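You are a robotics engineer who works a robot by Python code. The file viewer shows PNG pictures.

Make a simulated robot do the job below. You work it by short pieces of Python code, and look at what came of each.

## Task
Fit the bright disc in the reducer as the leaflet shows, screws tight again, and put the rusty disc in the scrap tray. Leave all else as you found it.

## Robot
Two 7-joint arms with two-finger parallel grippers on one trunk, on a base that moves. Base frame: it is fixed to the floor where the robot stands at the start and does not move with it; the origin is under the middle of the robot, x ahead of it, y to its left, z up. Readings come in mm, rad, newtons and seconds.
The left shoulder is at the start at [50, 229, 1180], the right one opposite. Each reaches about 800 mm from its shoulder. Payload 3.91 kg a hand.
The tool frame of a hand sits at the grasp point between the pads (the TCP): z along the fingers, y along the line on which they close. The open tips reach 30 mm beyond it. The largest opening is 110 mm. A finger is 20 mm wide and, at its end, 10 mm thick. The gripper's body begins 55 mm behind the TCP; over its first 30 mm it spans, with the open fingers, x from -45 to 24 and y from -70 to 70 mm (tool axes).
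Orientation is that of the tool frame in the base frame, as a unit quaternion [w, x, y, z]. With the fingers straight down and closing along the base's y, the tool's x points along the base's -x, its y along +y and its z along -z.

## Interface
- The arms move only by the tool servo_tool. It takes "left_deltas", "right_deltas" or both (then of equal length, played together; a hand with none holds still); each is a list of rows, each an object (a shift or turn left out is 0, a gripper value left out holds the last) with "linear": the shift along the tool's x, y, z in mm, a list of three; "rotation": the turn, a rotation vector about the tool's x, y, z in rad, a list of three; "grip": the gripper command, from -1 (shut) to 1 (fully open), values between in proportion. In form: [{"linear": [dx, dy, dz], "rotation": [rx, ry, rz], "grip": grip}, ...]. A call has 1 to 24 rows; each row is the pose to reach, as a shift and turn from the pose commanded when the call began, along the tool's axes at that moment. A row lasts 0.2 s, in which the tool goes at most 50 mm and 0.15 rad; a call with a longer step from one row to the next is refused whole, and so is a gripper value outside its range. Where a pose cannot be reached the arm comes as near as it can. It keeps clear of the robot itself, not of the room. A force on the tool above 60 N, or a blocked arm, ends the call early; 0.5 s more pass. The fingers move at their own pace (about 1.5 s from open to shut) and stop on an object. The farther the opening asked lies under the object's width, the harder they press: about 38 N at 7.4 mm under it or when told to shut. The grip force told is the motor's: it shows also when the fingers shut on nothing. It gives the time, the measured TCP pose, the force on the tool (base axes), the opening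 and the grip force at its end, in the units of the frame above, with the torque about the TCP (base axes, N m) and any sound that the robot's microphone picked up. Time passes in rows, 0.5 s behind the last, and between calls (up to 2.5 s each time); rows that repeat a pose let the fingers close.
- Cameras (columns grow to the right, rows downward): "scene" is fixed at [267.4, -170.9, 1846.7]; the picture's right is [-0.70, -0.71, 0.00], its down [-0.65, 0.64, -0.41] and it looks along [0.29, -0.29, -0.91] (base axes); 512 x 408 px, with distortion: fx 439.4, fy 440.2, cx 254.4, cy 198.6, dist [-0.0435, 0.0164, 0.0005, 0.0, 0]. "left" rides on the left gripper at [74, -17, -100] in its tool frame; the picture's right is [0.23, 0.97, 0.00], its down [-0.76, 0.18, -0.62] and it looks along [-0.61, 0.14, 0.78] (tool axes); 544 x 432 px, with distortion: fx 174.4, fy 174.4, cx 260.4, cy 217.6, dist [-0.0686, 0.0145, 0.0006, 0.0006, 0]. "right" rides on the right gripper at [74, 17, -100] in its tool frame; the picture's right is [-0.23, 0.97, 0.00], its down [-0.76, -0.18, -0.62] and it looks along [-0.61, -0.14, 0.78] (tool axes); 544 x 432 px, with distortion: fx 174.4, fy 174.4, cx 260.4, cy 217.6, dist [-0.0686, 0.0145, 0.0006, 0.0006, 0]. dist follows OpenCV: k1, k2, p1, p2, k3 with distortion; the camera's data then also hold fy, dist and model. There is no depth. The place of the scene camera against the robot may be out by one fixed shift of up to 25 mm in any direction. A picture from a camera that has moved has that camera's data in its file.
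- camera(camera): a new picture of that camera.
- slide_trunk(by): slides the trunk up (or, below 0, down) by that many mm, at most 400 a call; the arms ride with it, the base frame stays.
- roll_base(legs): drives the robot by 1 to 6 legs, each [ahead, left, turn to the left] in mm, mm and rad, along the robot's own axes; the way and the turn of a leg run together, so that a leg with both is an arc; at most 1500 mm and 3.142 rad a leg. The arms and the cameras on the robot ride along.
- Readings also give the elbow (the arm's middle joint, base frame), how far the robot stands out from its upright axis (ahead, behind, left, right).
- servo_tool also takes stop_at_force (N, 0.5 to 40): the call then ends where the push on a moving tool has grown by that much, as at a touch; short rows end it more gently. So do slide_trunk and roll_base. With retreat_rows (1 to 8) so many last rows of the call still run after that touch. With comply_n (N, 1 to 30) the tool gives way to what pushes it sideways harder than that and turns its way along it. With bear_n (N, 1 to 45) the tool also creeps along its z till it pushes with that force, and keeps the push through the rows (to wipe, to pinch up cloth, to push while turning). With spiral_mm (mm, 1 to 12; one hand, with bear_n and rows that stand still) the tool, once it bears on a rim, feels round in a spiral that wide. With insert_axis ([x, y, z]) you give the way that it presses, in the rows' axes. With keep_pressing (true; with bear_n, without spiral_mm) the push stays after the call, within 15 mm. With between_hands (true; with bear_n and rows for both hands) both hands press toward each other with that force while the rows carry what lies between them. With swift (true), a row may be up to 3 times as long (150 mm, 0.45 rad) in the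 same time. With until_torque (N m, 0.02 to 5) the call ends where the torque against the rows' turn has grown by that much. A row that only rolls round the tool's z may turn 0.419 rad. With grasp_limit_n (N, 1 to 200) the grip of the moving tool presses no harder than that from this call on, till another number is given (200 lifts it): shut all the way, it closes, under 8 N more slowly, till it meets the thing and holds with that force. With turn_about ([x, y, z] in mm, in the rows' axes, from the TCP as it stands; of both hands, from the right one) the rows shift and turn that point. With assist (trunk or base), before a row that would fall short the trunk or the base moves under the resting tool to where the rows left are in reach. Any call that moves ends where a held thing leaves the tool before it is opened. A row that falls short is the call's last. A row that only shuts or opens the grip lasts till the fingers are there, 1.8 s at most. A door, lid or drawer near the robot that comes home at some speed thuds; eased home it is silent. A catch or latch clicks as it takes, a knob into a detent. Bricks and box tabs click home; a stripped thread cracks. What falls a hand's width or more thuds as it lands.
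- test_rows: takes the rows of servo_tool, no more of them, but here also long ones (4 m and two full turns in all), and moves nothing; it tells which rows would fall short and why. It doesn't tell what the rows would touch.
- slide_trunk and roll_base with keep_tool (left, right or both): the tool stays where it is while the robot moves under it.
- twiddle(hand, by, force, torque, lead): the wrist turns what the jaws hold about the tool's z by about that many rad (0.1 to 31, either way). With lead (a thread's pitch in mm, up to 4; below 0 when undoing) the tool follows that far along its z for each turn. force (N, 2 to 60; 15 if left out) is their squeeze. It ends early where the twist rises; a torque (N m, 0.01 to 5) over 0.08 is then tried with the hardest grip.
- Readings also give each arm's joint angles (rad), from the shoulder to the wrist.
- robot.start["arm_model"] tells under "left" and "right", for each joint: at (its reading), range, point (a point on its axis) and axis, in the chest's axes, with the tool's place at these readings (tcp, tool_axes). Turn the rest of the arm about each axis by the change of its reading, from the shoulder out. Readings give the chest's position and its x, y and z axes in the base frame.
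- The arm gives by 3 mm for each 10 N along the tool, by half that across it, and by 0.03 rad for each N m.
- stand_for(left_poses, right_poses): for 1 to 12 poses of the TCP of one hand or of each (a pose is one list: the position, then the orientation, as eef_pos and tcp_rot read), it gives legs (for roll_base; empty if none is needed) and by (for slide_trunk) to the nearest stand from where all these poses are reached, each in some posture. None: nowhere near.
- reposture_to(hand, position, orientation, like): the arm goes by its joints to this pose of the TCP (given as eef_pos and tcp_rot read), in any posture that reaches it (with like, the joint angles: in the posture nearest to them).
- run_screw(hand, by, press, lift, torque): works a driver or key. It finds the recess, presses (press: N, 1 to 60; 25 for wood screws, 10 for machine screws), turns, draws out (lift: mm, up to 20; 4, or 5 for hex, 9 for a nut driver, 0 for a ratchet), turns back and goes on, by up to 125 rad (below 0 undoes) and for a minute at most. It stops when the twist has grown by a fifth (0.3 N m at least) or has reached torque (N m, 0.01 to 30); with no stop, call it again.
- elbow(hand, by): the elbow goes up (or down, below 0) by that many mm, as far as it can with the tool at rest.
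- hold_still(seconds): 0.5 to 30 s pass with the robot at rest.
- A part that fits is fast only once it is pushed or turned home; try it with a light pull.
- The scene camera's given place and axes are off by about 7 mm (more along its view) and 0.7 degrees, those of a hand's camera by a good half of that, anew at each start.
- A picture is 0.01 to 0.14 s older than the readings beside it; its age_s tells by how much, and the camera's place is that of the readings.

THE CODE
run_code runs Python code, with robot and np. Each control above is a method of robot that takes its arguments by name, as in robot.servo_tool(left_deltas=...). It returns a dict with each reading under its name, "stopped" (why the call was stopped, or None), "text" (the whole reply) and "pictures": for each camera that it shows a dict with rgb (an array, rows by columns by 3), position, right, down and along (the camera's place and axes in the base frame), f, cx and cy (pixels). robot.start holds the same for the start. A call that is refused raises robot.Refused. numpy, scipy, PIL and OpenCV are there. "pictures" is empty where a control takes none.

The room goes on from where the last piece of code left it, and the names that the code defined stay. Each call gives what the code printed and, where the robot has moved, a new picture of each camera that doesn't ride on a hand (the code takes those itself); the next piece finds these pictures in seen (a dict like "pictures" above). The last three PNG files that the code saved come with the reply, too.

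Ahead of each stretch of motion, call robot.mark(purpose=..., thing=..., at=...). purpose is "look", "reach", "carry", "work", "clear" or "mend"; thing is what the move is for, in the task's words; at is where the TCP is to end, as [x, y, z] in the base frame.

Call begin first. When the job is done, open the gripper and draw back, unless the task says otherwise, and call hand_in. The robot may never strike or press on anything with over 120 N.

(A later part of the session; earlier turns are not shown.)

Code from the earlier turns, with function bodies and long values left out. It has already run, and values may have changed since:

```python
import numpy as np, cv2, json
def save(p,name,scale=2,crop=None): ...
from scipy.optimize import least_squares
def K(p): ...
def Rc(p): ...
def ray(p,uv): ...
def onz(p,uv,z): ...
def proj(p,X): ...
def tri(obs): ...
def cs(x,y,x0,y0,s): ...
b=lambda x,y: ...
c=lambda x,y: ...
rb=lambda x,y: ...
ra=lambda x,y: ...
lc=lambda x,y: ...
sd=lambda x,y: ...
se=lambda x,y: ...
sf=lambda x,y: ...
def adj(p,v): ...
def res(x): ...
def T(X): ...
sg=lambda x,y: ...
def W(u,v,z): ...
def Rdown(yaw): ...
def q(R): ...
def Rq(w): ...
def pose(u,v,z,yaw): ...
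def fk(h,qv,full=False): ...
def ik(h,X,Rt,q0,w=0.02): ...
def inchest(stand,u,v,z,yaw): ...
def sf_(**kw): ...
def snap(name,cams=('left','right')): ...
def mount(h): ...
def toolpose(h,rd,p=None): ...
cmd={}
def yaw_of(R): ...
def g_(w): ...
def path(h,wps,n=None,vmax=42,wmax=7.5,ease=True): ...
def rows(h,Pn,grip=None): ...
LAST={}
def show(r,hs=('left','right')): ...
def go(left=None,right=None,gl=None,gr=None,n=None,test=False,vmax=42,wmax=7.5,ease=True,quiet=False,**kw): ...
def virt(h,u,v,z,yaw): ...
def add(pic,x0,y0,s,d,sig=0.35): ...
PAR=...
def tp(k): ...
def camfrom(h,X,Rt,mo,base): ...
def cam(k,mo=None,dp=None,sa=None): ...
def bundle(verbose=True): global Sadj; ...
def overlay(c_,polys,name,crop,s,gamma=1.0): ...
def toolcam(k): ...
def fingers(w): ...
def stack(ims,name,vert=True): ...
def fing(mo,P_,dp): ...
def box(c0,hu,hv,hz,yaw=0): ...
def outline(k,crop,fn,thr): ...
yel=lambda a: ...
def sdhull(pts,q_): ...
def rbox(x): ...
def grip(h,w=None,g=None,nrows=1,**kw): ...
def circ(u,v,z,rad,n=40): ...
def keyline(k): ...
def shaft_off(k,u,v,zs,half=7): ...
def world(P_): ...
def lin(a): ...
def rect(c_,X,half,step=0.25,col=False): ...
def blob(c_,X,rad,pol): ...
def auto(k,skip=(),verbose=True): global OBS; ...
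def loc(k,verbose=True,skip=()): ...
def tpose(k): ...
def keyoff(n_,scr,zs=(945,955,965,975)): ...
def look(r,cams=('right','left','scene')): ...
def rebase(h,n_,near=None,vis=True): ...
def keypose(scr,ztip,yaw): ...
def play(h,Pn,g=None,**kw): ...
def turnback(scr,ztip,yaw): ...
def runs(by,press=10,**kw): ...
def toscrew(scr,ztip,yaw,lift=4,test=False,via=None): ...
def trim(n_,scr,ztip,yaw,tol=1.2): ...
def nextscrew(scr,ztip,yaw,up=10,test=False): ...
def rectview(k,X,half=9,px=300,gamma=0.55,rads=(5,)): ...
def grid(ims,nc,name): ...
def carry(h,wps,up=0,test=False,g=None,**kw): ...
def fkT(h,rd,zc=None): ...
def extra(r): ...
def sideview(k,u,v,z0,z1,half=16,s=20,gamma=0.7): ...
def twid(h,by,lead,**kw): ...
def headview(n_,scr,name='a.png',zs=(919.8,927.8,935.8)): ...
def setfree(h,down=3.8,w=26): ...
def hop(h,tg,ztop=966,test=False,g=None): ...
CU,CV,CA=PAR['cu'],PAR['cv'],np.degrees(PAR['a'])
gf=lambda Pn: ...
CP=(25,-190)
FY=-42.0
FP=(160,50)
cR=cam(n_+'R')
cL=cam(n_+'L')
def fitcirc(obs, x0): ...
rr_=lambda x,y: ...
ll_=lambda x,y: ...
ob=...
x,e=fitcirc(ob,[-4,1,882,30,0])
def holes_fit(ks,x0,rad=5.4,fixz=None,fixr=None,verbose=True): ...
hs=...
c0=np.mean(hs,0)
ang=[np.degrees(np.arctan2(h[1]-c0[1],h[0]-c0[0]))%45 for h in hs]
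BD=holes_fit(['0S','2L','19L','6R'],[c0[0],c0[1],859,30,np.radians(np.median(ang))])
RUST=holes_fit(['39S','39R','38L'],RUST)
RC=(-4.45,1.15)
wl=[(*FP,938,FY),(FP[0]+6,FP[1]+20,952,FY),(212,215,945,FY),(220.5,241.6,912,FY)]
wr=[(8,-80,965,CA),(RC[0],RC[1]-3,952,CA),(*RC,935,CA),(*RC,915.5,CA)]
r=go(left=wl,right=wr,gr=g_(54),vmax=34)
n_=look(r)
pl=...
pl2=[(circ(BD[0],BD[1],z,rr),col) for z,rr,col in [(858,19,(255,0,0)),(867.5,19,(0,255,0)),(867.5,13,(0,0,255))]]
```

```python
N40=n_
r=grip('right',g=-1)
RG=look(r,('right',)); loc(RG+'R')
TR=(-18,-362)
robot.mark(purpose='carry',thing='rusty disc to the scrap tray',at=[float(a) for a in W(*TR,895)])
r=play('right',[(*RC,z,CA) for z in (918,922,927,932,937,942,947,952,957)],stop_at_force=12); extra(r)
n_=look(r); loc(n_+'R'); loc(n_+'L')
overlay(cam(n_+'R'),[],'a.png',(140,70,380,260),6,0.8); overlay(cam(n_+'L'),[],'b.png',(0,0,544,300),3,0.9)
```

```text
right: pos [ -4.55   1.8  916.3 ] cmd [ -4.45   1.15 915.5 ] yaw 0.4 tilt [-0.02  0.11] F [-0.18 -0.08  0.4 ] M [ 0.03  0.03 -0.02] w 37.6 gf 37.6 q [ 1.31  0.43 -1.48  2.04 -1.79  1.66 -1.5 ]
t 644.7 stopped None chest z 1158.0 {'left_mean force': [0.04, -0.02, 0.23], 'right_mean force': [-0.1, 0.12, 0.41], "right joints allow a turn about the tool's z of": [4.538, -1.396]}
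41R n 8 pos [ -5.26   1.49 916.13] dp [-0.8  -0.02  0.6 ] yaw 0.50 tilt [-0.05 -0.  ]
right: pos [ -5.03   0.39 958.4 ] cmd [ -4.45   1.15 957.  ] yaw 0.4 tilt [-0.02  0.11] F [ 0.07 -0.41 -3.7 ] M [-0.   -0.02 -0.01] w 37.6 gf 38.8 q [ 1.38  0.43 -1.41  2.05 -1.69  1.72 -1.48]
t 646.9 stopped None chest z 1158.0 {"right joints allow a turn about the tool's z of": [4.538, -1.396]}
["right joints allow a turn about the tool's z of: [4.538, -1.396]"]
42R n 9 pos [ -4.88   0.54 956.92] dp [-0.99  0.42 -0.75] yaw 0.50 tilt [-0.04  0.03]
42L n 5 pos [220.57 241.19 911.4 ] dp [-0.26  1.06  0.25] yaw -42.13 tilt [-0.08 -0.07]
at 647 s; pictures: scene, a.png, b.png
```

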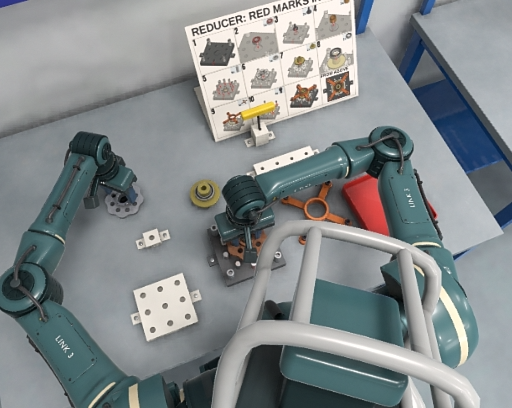

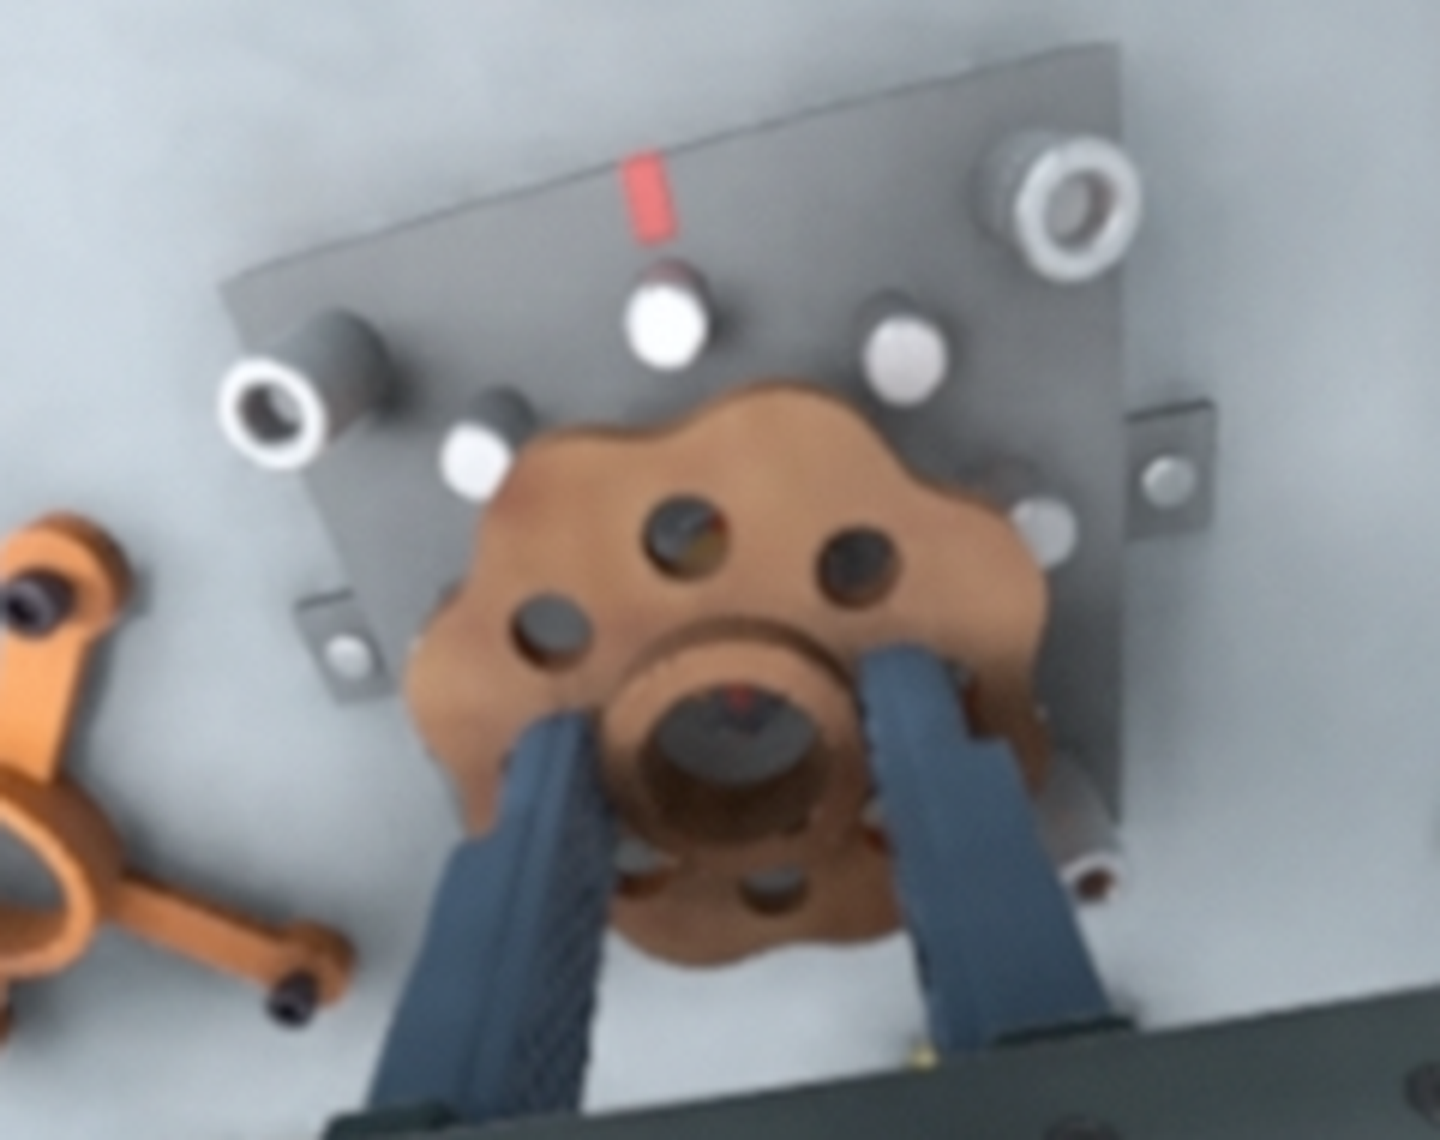

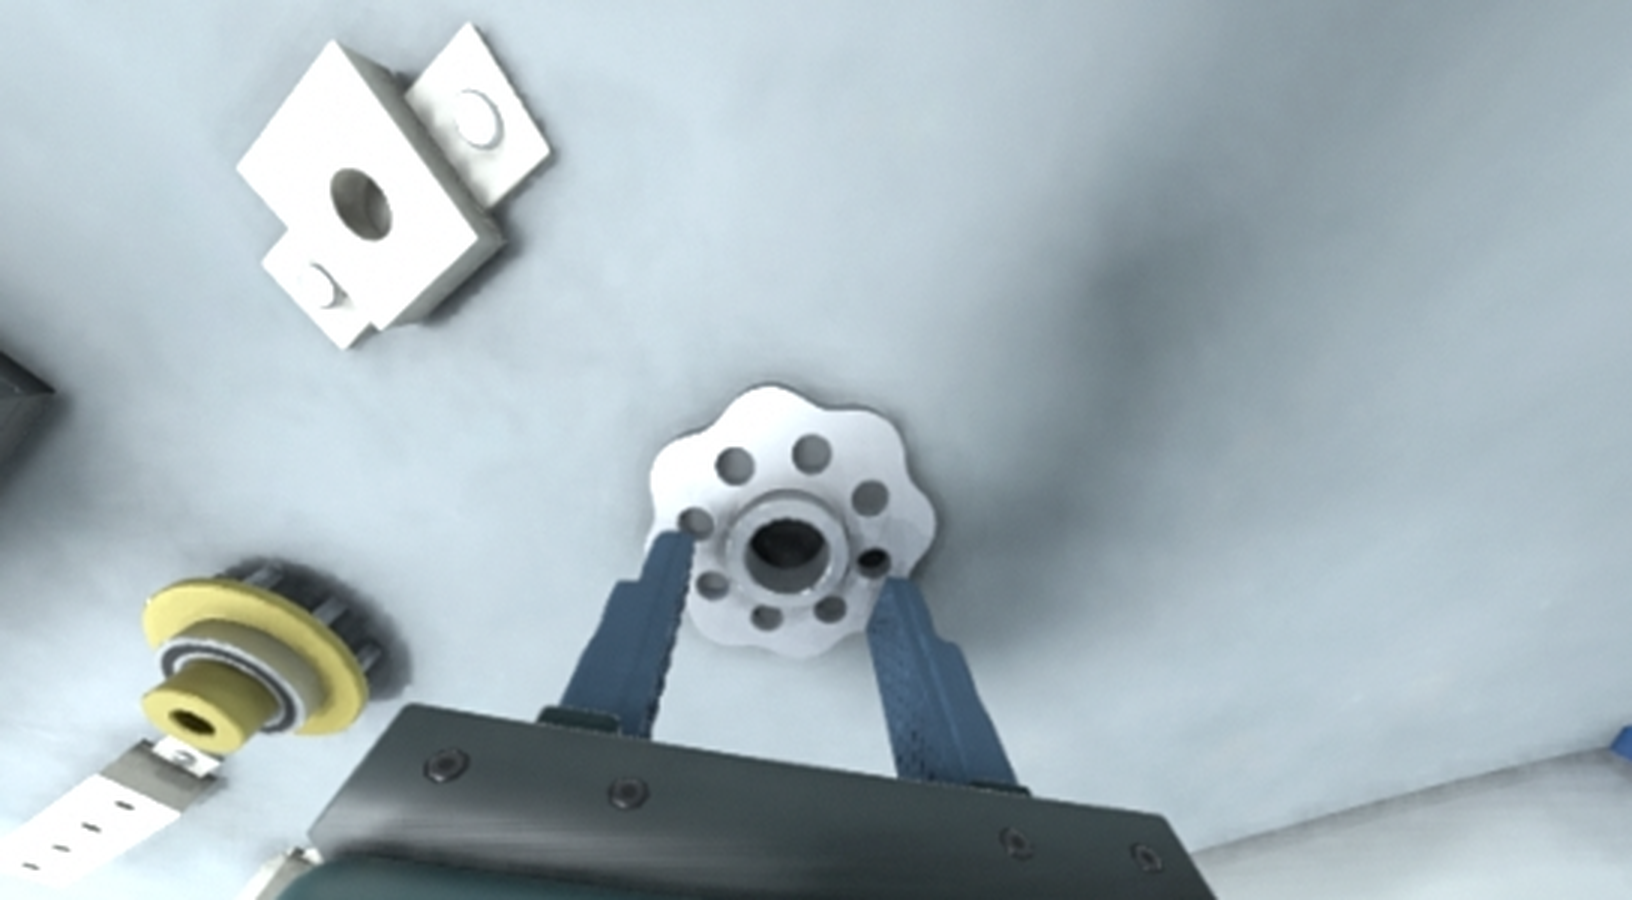

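```python
BD=holes_fit([n_+'L'],BD,fixr=30.0); BD2=holes_fit([N40+'L'],BD,fixr=30.0)
XL=T(tpose(n_+'L')[0]); XL2=T(tpose(N40+'L')[0]); print(BD[:3]-XL,BD2[:3]-XL2)
dL=((BD[:3]-XL)+(BD2[:3]-XL2))/2; cL0=T(cmd['left'][0])
tl=(cL0[0]+dL[0],cL0[1]+dL[1],cL0[2]+dL[2]+31.5,FY); print(tl)
wr=[(*RC,968,CA),(RC[0],-40,975,CA-2),(-12,-300,965,-14),(*TR,935,-18),(*TR,903,-18)]
go(left=[tl],right=wr,test=True,vmax=38)
r=go(left=[tl],right=wr,vmax=38)
r=play('right',[(*TR,z,-18) for z in (899,896,894,892,890,888)],stop_at_force=5); extra(r)
n_=look(r); loc(n_+'R'); loc(n_+'L')
overlay(cam(n_+'R'),[],'a.png',(0,0,544,300),3,0.8); overlay(cam(n_+'L'),[],'b.png',(140,70,380,260),6,0.9)
overlay(cam(n_+'S'),[],'c.png',(195,190,300,300),10)
BD3=holes_fit([n_+'L'],BD,fixr=30.0); print(BD3[:3]-T(tpose(n_+'L')[0]))
```

```text
[('42L', 0), ('42L', 45), ('42L', 90), ('42L', 135), ('42L', 180), ('42L', 270), ('42L', 315)] 
 [221.07 241.54 855.27  30.  ] ang 2.29 rms 0.10
[('40L', 0), ('40L', 45), ('40L', 90), ('40L', 135), ('40L', 180), ('40L', 270), ('40L', 315)] 
 [221.17 241.44 855.01  30.  ] ang 2.27 rms 0.12
[  0.5    0.35 -56.13] [  0.55   0.16 -57.11]
(np.float64(221.0267548014871), np.float64(241.85261757595362), np.float64(886.8798602193613), -42.0)
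13 every row is in reach
left: pos [220.4 241.7 886.6] cmd [221.03 241.85 886.88] yaw -42.0 tilt [-0.02 -0.11] F [ 0.29 -0.42  3.1 ] M [ 0.03 -0.01  0.02] w 53.5 gf 0.1 q [ 1.45  0.43 -1.63  1.06  1.53 -1.42 -0.17]
right: pos [ -18.68 -362.32  904.  ] cmd [ -18. -362.  903.] yaw -17.6 tilt [0.11 0.01] F [-0.09  0.72 -4.  ] M [-0.02  0.02  0.02] w 37.6 gf 37.2 q [ 1.1   1.65 -1.36  2.18 -1.7   1.34 -2.21]
t 650.1 stopped None chest z 1158.0 {"left joints allow a turn about the tool's z of": [2.793, -3.142], "right joints allow a turn about the tool's z of": [5.061, -0.698]}
right: pos [ -17.61 -361.75  892.8 ] cmd [ -18. -362.  888.] yaw -17.7 tilt [0. 0.] F [ 0.16  0.39 -3.  ] M [-0.02  0.02 -0.03] w 37.6 gf 37.7 q [ 1.08  1.63 -1.37  2.17 -1.71  1.31 -2.21]
t 651.8 stopped stopped in row 6 (right hand): the force on the tool changed by as much as was asked; the commanded pose now lies on the row's line, as far along as the tool got chest z 1157.9 {"right joints allow a turn about the tool's z of": [5.061, -0.698], 'stopped in row 6 (right hand)': "the force on the tool changed by as much as was asked; the commanded pose now lies on the row's line, as far along as the tool got"}
["right joints allow a turn about the tool's z of: [5.061, -0.698]", "stopped in row 6 (right hand): the force on the tool changed by as much as was asked; the commanded pose now lies on the row's line, as far along as the tool got"]
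43R n 3 pos [ -17.6  -361.73  892.65] dp [-0.32  0.19 -0.25] yaw -17.70 tilt [0.09 0.01]
43L n 3 pos [220.4  241.2  887.82] dp [-0.15  0.23  0.06] yaw -42.10 tilt [ 0.   -0.03]
[('43L', 0), ('43L', 90), ('43L', 135), ('43L', 180), ('43L', 270), ('43L', 315)] 
 [220.84 241.46 855.44  30.  ] ang 2.36 rms 0.16
[  0.44   0.26 -32.38]
at 652 s; pictures: scene, a.png, b.png, c.png
```

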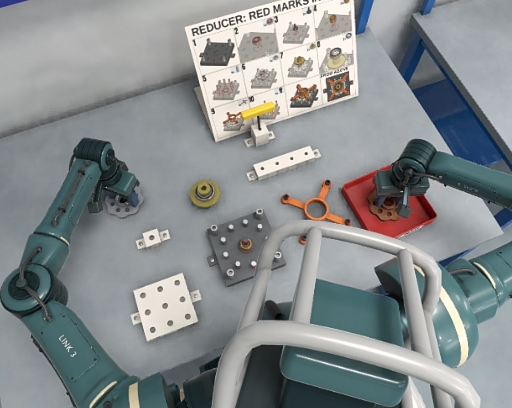

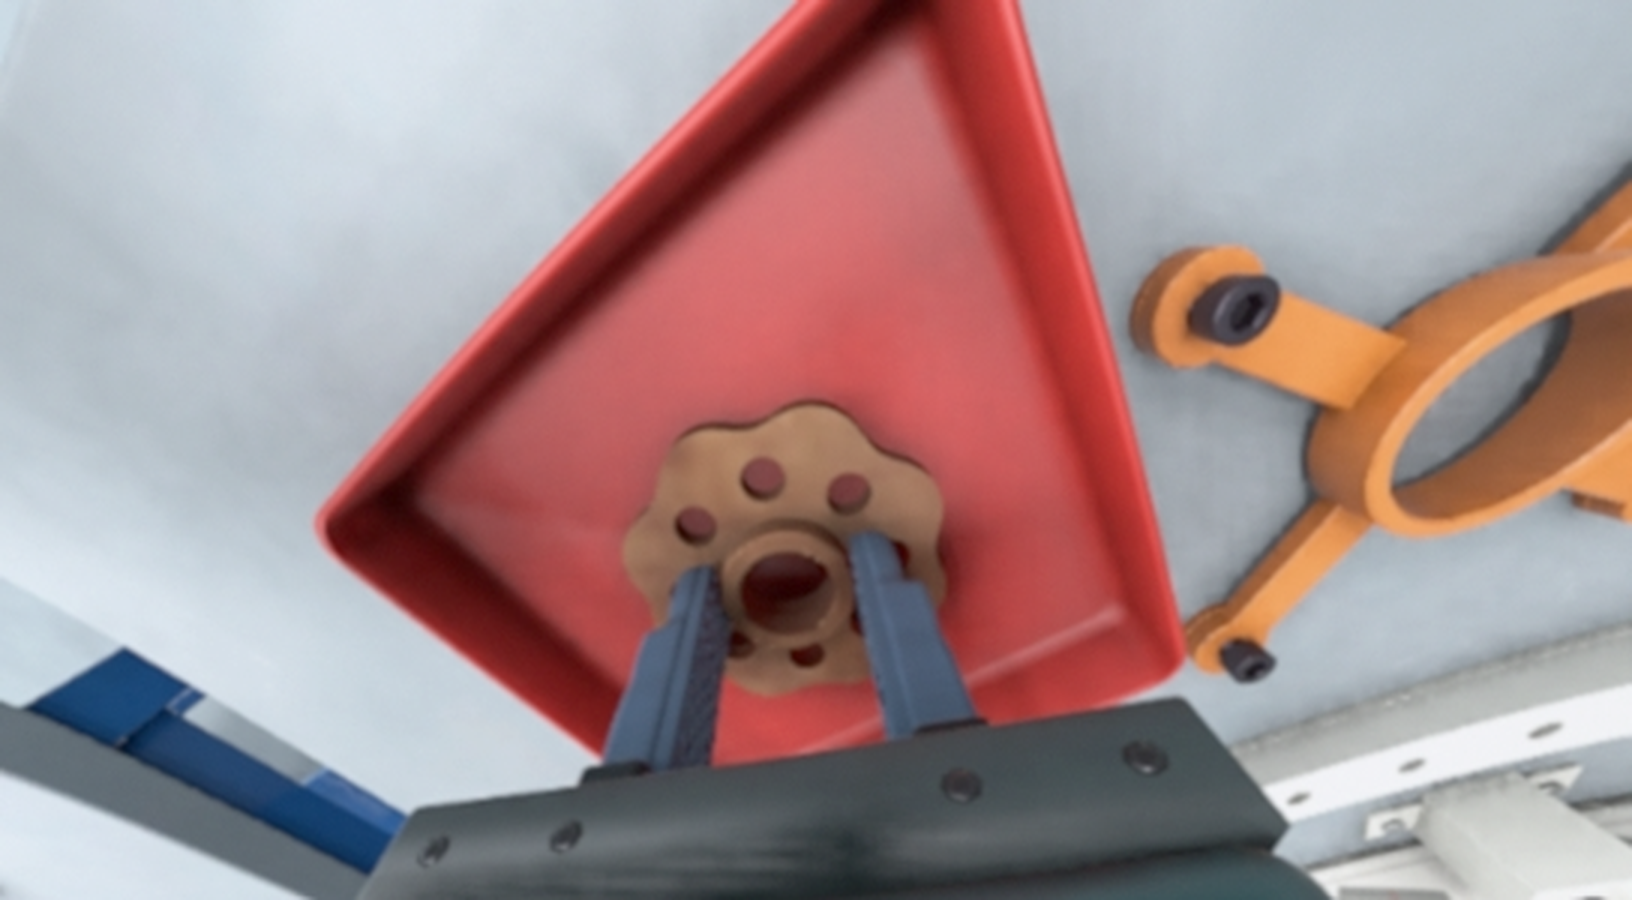

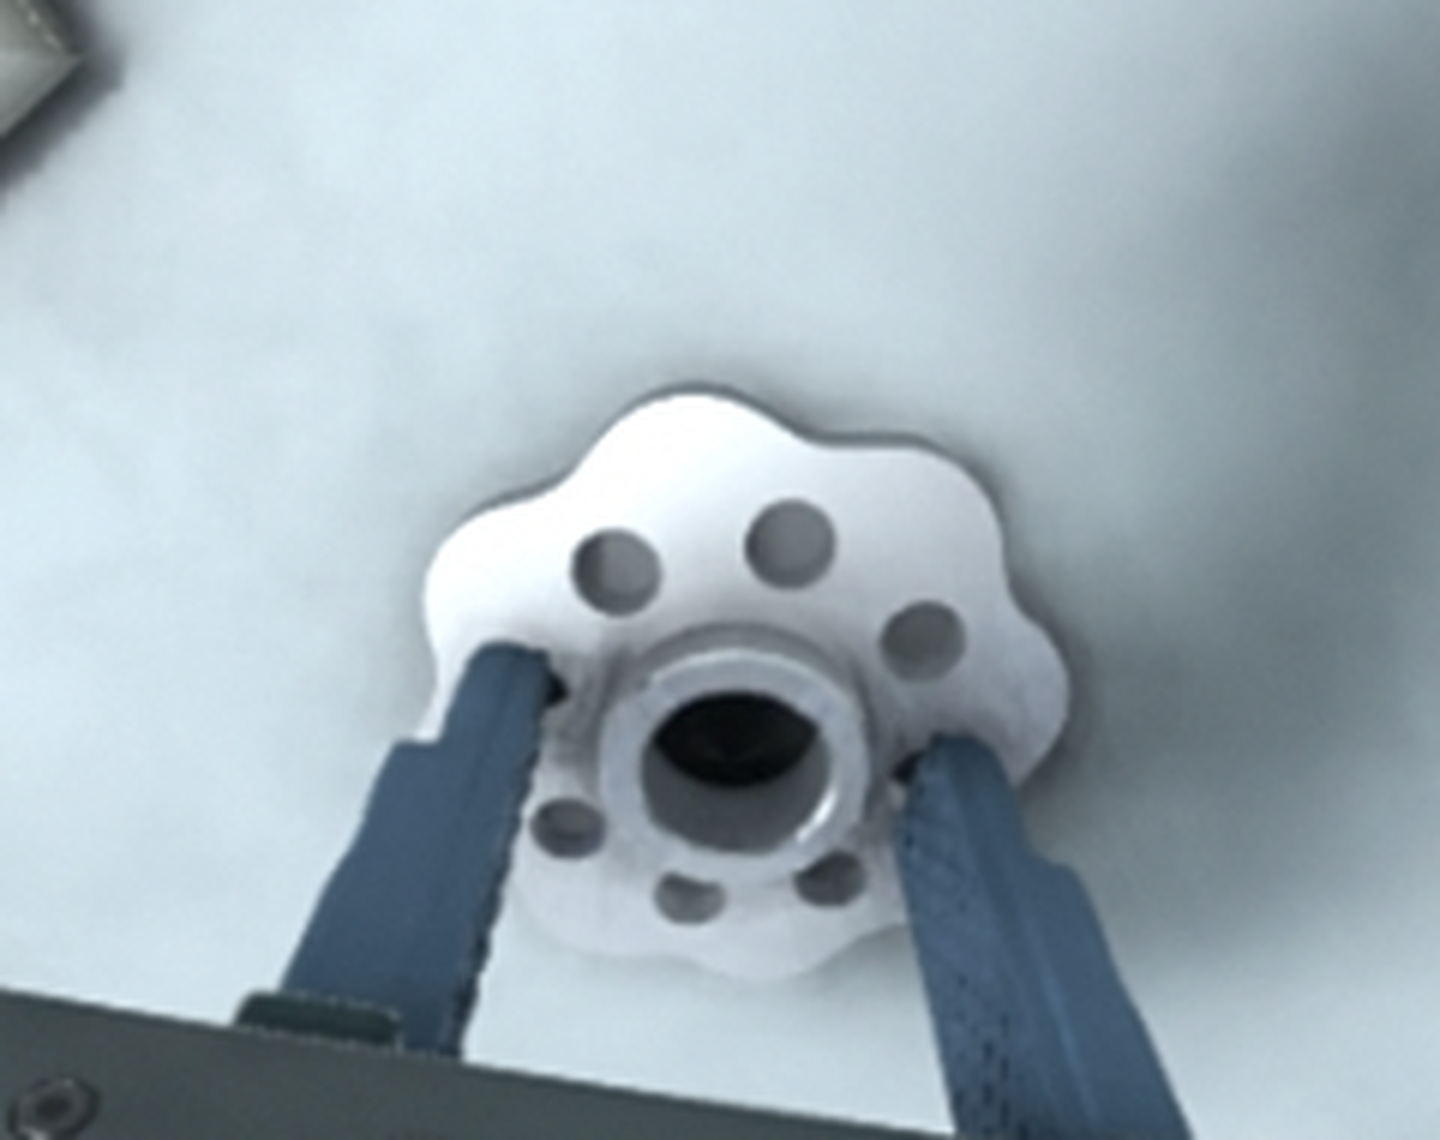

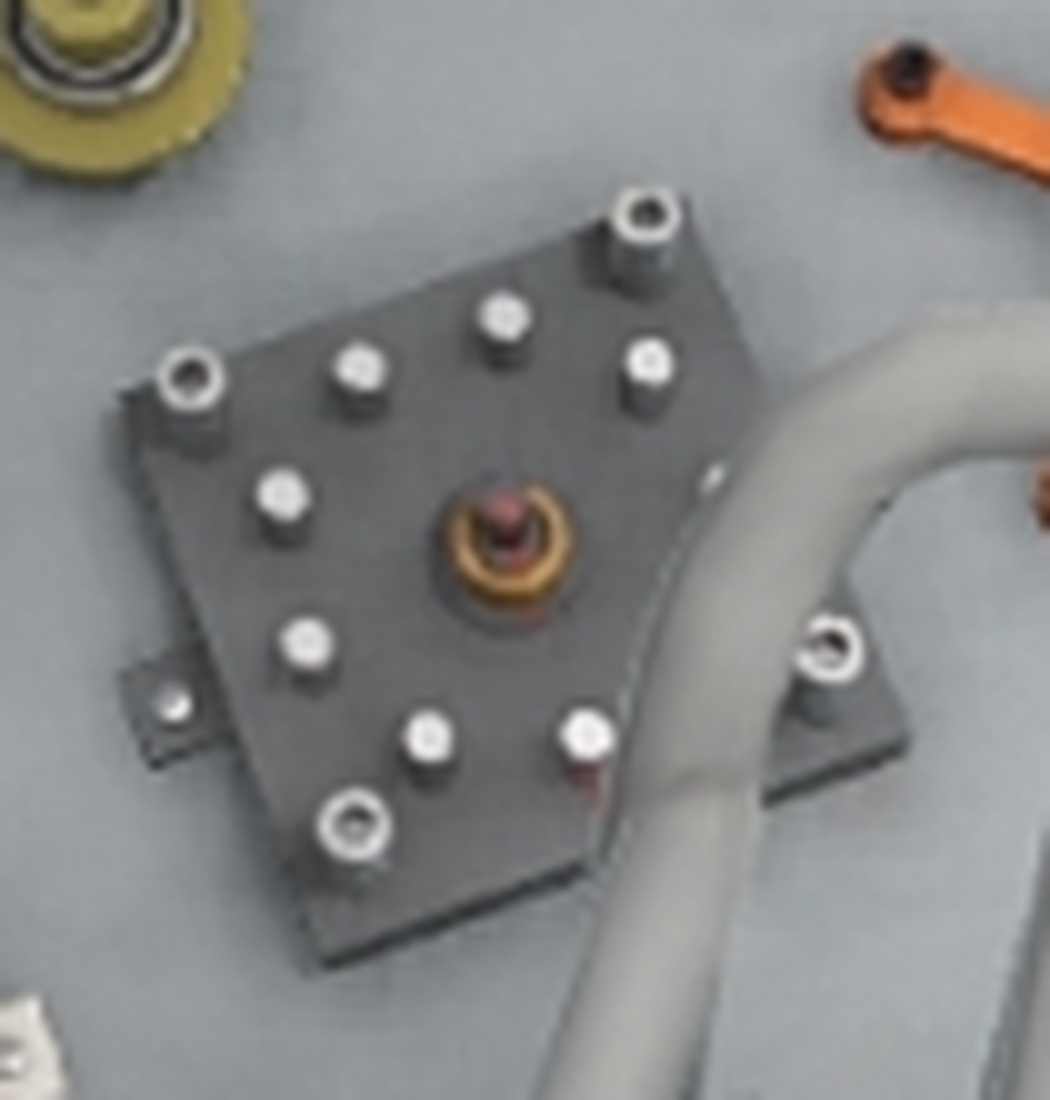

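```python
show(LAST['r'],('left',))
robot.mark(purpose='reach',thing='bright disc (left hand); the right hand lets go of the rusty disc',at=[float(a) for a in W(tl[0],tl[1],tl[2]+1)])
rebase('right',n_)
r=robot.servo_tool(left_deltas=[dict(linear=[0,0,-1.2])]+[dict(linear=[0,0,-1.2],grip=-1)]*3,right_deltas=[dict(linear=[0,0,0.5])]+[dict(linear=[0,0,0.5],grip=g_(60))]*3)
cmd['left']=(cmd['left'][0]+[0,0,1.2],cmd['left'][1]); show(r)
n_=look(r); loc(n_+'L'); BG=n_
BD3=holes_fit([n_+'L'],BD,fixr=30.0); print(BD3[:3]-T(tpose(n_+'L')[0]))
overlay(cam(n_+'L'),[],'b.png',(170,110,350,250),7,0.9)
```

```text
left: pos [220.22 241.62 886.6 ] cmd [221.03 241.85 886.88] yaw -42.0 tilt [-0.02 -0.11] F [-0.26  0.1   0.5 ] M [0.01 0.   0.  ] w 53.5 gf 0.5 q [ 1.45  0.43 -1.63  1.06  1.53 -1.42 -0.17]
t 651.8 stopped stopped in row 6 (right hand): the force on the tool changed by as much as was asked; the commanded pose now lies on the row's line, as far along as the tool got chest z 1157.9 {"right joints allow a turn about the tool's z of": [5.061, -0.698], 'stopped in row 6 (right hand)': "the force on the tool changed by as much as was asked; the commanded pose now lies on the row's line, as far along as the tool got"}
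43R n 3 pos [ -17.6  -361.73  892.66] dp [-0.33  0.19 -0.24] yaw -17.70 tilt [0.09 0.01]
left: pos [220.82 241.23 888.8 ] cmd [221.03 241.85 888.08] yaw -42.0 tilt [-0.02 -0.11] F [ 0.55 -0.52  0.3 ] M [ 0.02  0.01 -0.02] w 37.9 gf 37.8 q [ 1.45  0.43 -1.63  1.06  1.53 -1.42 -0.17]
right: pos [ -17.88 -362.41  891.9 ] cmd [ -17.6  -361.73  892.66] yaw -17.7 tilt [0. 0.] F [ 0.24  0.21 -0.1 ] M [0.02 0.01 0.  ] w 59.9 gf 0.1 q [ 1.08  1.63 -1.37  2.17 -1.72  1.31 -2.21]
t 653.1 stopped None chest z 1158.0 {'left_mean force': [-0.09, -0.27, 0.08], 'right_mean force': [0.21, 0.4, -0.37], "left joints allow a turn about the tool's z of": [2.793, -3.142], "right joints allow a turn about the tool's z of": [5.061, -0.698]}
44L n 3 pos [220.37 241.23 888.95] dp [-0.71  0.66  0.09] yaw -42.13 tilt [0.03 0.  ]
[('44L', 90), ('44L', 135), ('44L', 180), ('44L', 315)] 
 [220.44 241.18 856.27  30.  ] ang 2.13 rms 0.05
[  0.06  -0.05 -32.67]
at 653 s; pictures: scene, b.png
```

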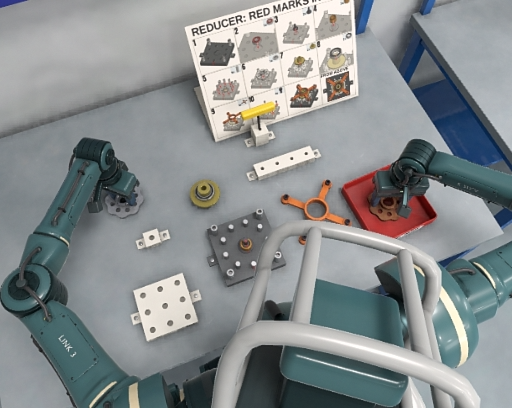

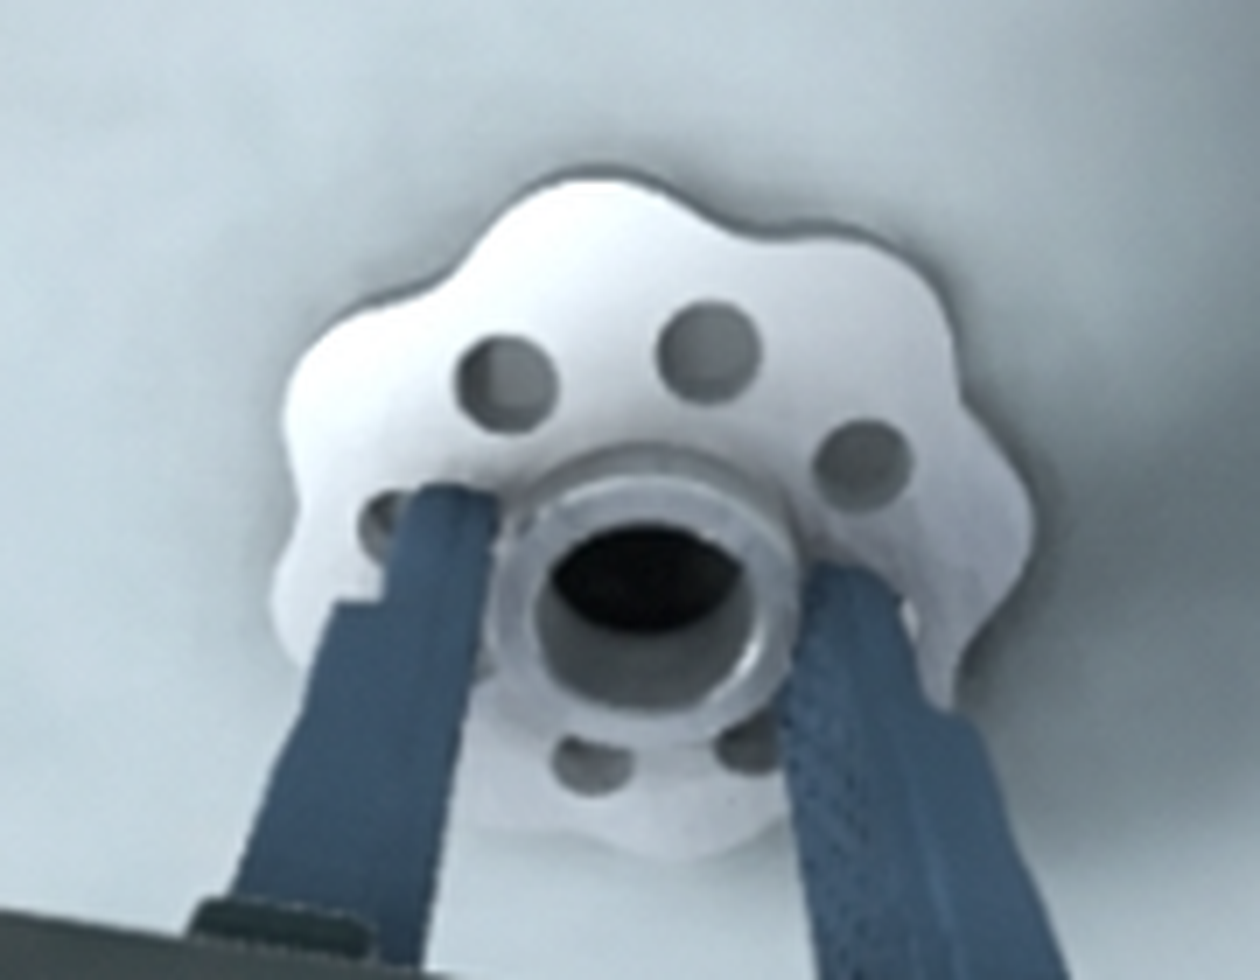

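```python
DY=-43.75
c0=T(cmd['left'][0])
wl=[(c0[0],c0[1],915,FY),(c0[0]-20,c0[1]-20,955,FY),(40,50,968,DY),(*RC,958,DY),(*RC,936,DY)]
wr=[(*TR,925,-18),(-10,-335,950,-14),(CP[0],CP[1]-5,945,CA)]
go(left=wl,right=wr,test=True,vmax=34)
robot.mark(purpose='carry',thing='bright disc onto the bush',at=[float(a) for a in W(*RC,915.5)])
r=go(left=wl,right=wr,gr=g_(72),vmax=34)
n_=look(r); loc(n_+'R'); X,Rt=loc(n_+'L')
D=holes_fit([n_+'L'],[*T(X)[:2],T(X)[2]-32.3,30,0.008],fixr=30.0); print(D[:3]-T(X))
D2=holes_fit([n_+'L',n_+'R'],D,fixr=30.0)
pl=[circ(*T(world(PAR)['p%d'%k]),5) for k in range(9)]+[(circ(*RC,893,12.5),(0,255,0))]
overlay(cam(n_+'L'),pl,'a.png',(140,70,380,260),6,0.9); overlay(cam(n_+'R'),pl,'b.png',(380,20,544,200),7,0.8)
```

```text
14 every row is in reach
left: pos [ -4.71   0.64 937.5 ] cmd [ -4.45   1.15 936.  ] yaw -43.6 tilt [ 0.23 -0.04] F [ 0.62 -0.17 -3.4 ] M [ 0.01 -0.03  0.01] w 37.9 gf 37.7 q [ 1.52  0.16 -1.63  1.84  1.51 -1.52  0.85]
right: pos [  26.09 -195.01  945.1 ] cmd [  25. -195.  945.] yaw 0.2 tilt [-0.31 -0.18] F [ 0.3 -0.2 -0.2] M [-0.03 -0.03  0.03] w 71.5 gf 0.0 q [ 1.2   1.08 -1.24  2.19 -1.7   1.68 -2.  ]
t 656.4 stopped None chest z 1158.5 {"left joints allow a turn about the tool's z of": [3.84, -2.094], "right joints allow a turn about the tool's z of": [5.061, -0.873]}
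45R n 2 pos [  25.61 -194.53  944.9 ] dp [-0.42  1.11  0.  ] yaw 0.17 tilt [-0.33 -0.09]
45L n 4 pos [ -5.2    1.63 936.63] dp [-0.05  1.24 -0.55] yaw -43.76 tilt [0.17 0.01]
[('45L', 90), ('45L', 135), ('45L', 180), ('45L', 315)] 
 [ -5.25   1.71 904.51  30.  ] ang 0.52 rms 0.15
[ -0.05   0.08 -32.12]
[('45L', 90), ('45L', 135), ('45L', 180), ('45L', 315), ('45R', 0), ('45R', 270), ('45R', 315)] 
 [ -5.23   1.84 904.81  30.  ] ang 0.79 rms 0.16
at 656 s; pictures: scene, a.png, b.png
```

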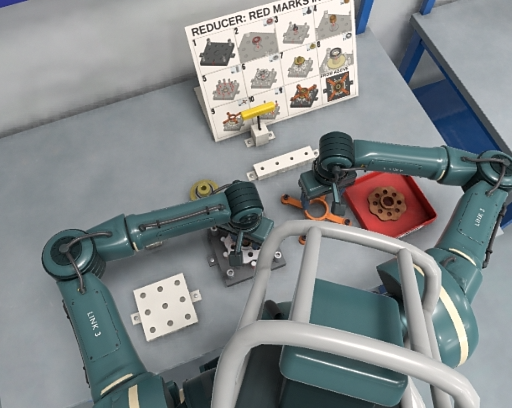

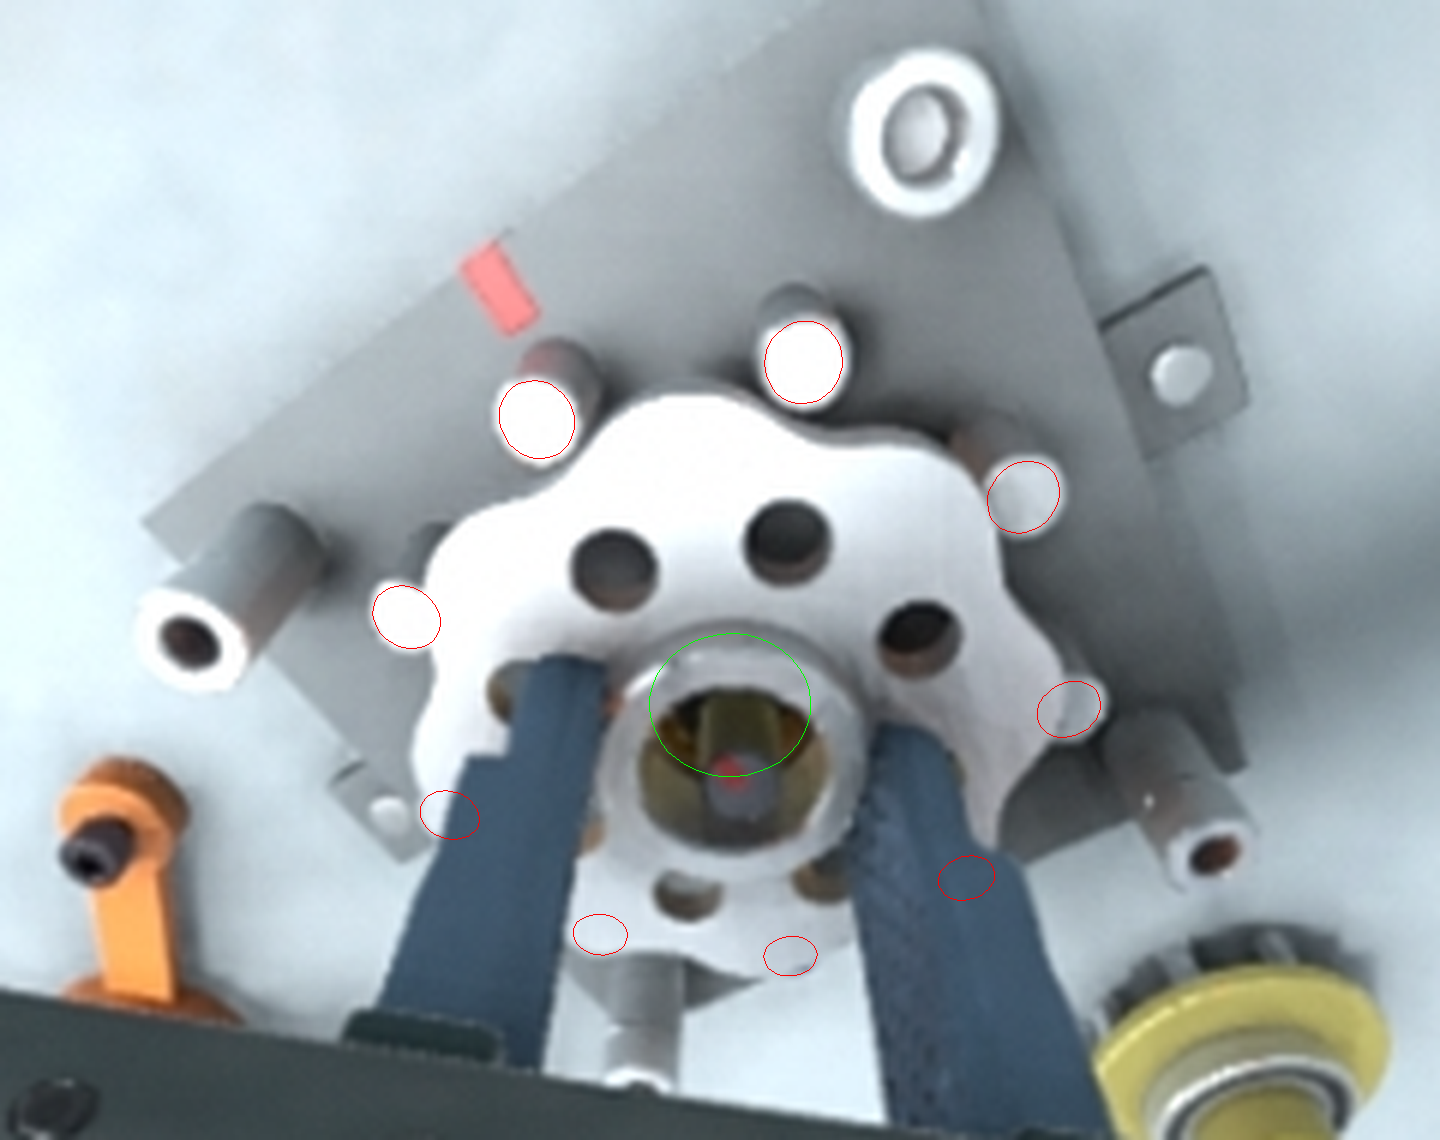

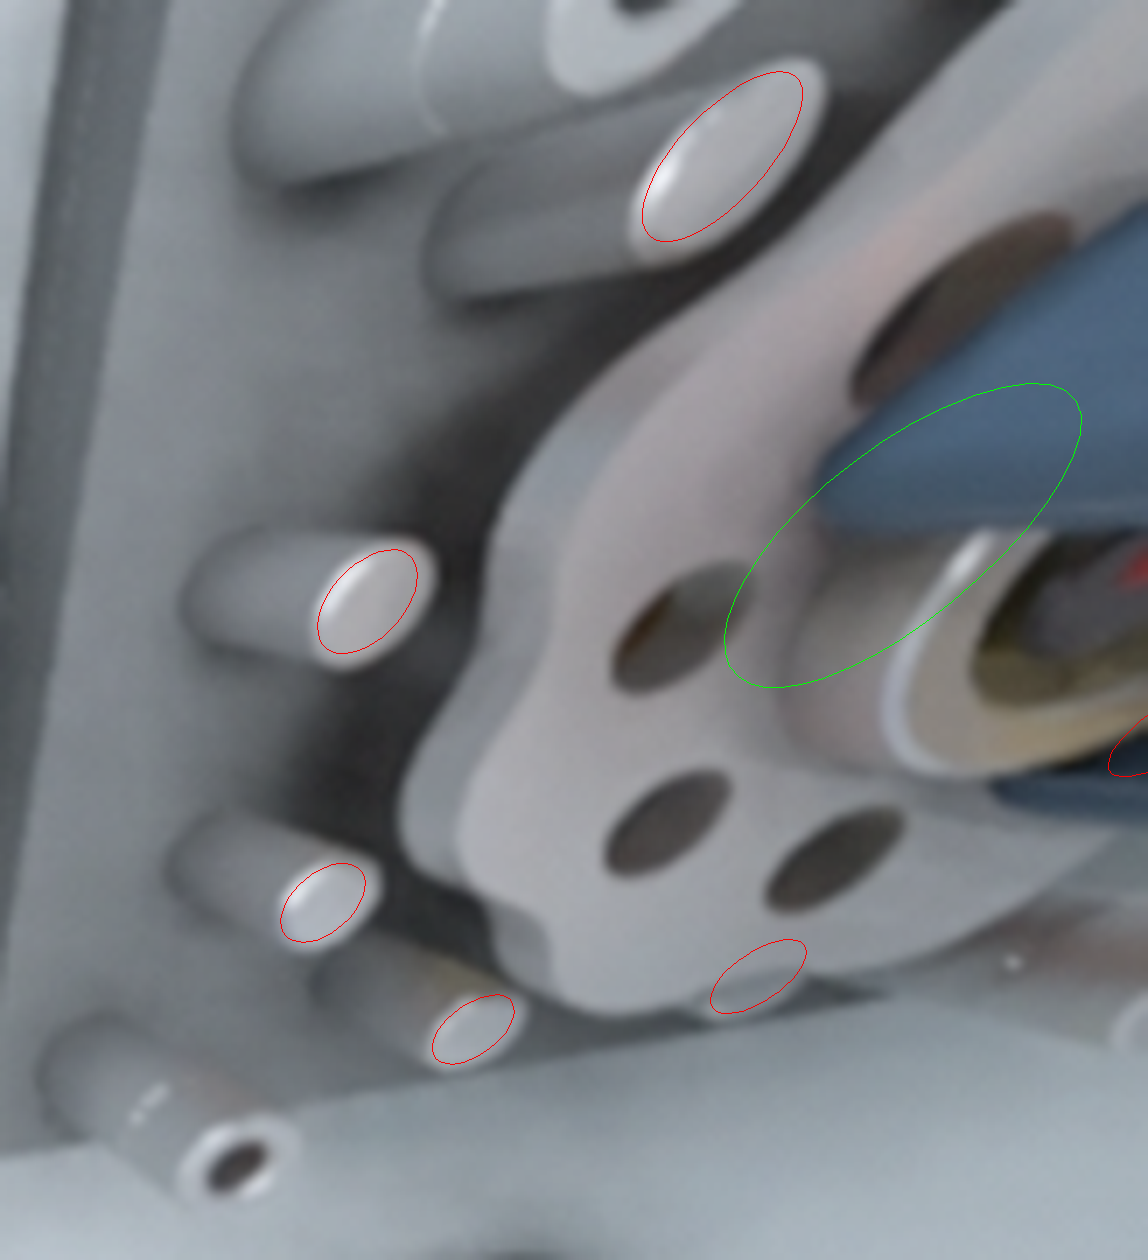

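```python
tu,tv=RC[0]+0.7,RC[1]-0.55
r=play('left',[(tu,tv,z,DY-0.1) for z in (934,931.5,929,926,922,918,915.5,913.5,912)],stop_at_force=7); extra(r)
n_=look(r); loc(n_+'R'); X,Rt=loc(n_+'L')
D=holes_fit([n_+'L'],[*T(X)[:2],T(X)[2]-32.3,30,0.008],fixr=30.0); print(D[:3]-T(X))
D2=holes_fit([n_+'L',n_+'R'],D,fixr=30.0)
overlay(cam(n_+'L'),pl,'a.png',(140,70,380,260),6,0.9); overlay(cam(n_+'R'),[],'b.png',(380,20,544,200),7,0.8)
```

```text
left: pos [ -4.22  -0.24 915.2 ] cmd [ -3.75   0.6  912.  ] yaw -43.8 tilt [0.13 0.09] F [ 0.93 -0.14 -2.  ] M [ 0.    0.   -0.01] w 37.9 gf 37.9 q [ 1.49  0.15 -1.66  1.82  1.46 -1.49  0.84]
t 659.1 stopped stopped in row 9 (left hand): the force on the tool changed by as much as was asked; the commanded pose now lies on the row's line, as far along as the tool got chest z 1158.4 {"left joints allow a turn about the tool's z of": [3.84, -2.269], 'stopped in row 9 (left hand)': "the force on the tool changed by as much as was asked; the commanded pose now lies on the row's line, as far along as the tool got"}
["left joints allow a turn about the tool's z of: [3.84, -2.269]", "stopped in row 9 (left hand): the force on the tool changed by as much as was asked; the commanded pose now lies on the row's line, as far along as the tool got"]
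46R n 4 pos [  25.64 -195.14  944.91] dp [-0.66  0.61 -0.16] yaw 0.23 tilt [-0.27 -0.  ]
46L n 5 pos [ -4.12   0.5  915.54] dp [0.22 0.71 0.2 ] yaw -43.85 tilt [0.11 0.02]
[('46L', 90), ('46L', 135), ('46L', 180)] 
 [ -3.82   0.5  882.61  30.  ] ang 0.54 rms 0.00
[  0.3    0.   -32.93]
[('46L', 90), ('46L', 135), ('46L', 180), ('46R', 0), ('46R', 180), ('46R', 315)] 
 [ -4.14   0.74 883.43  29.96] ang 0.80 rms 0.11
at 659 s; pictures: scene, a.png, b.png
```

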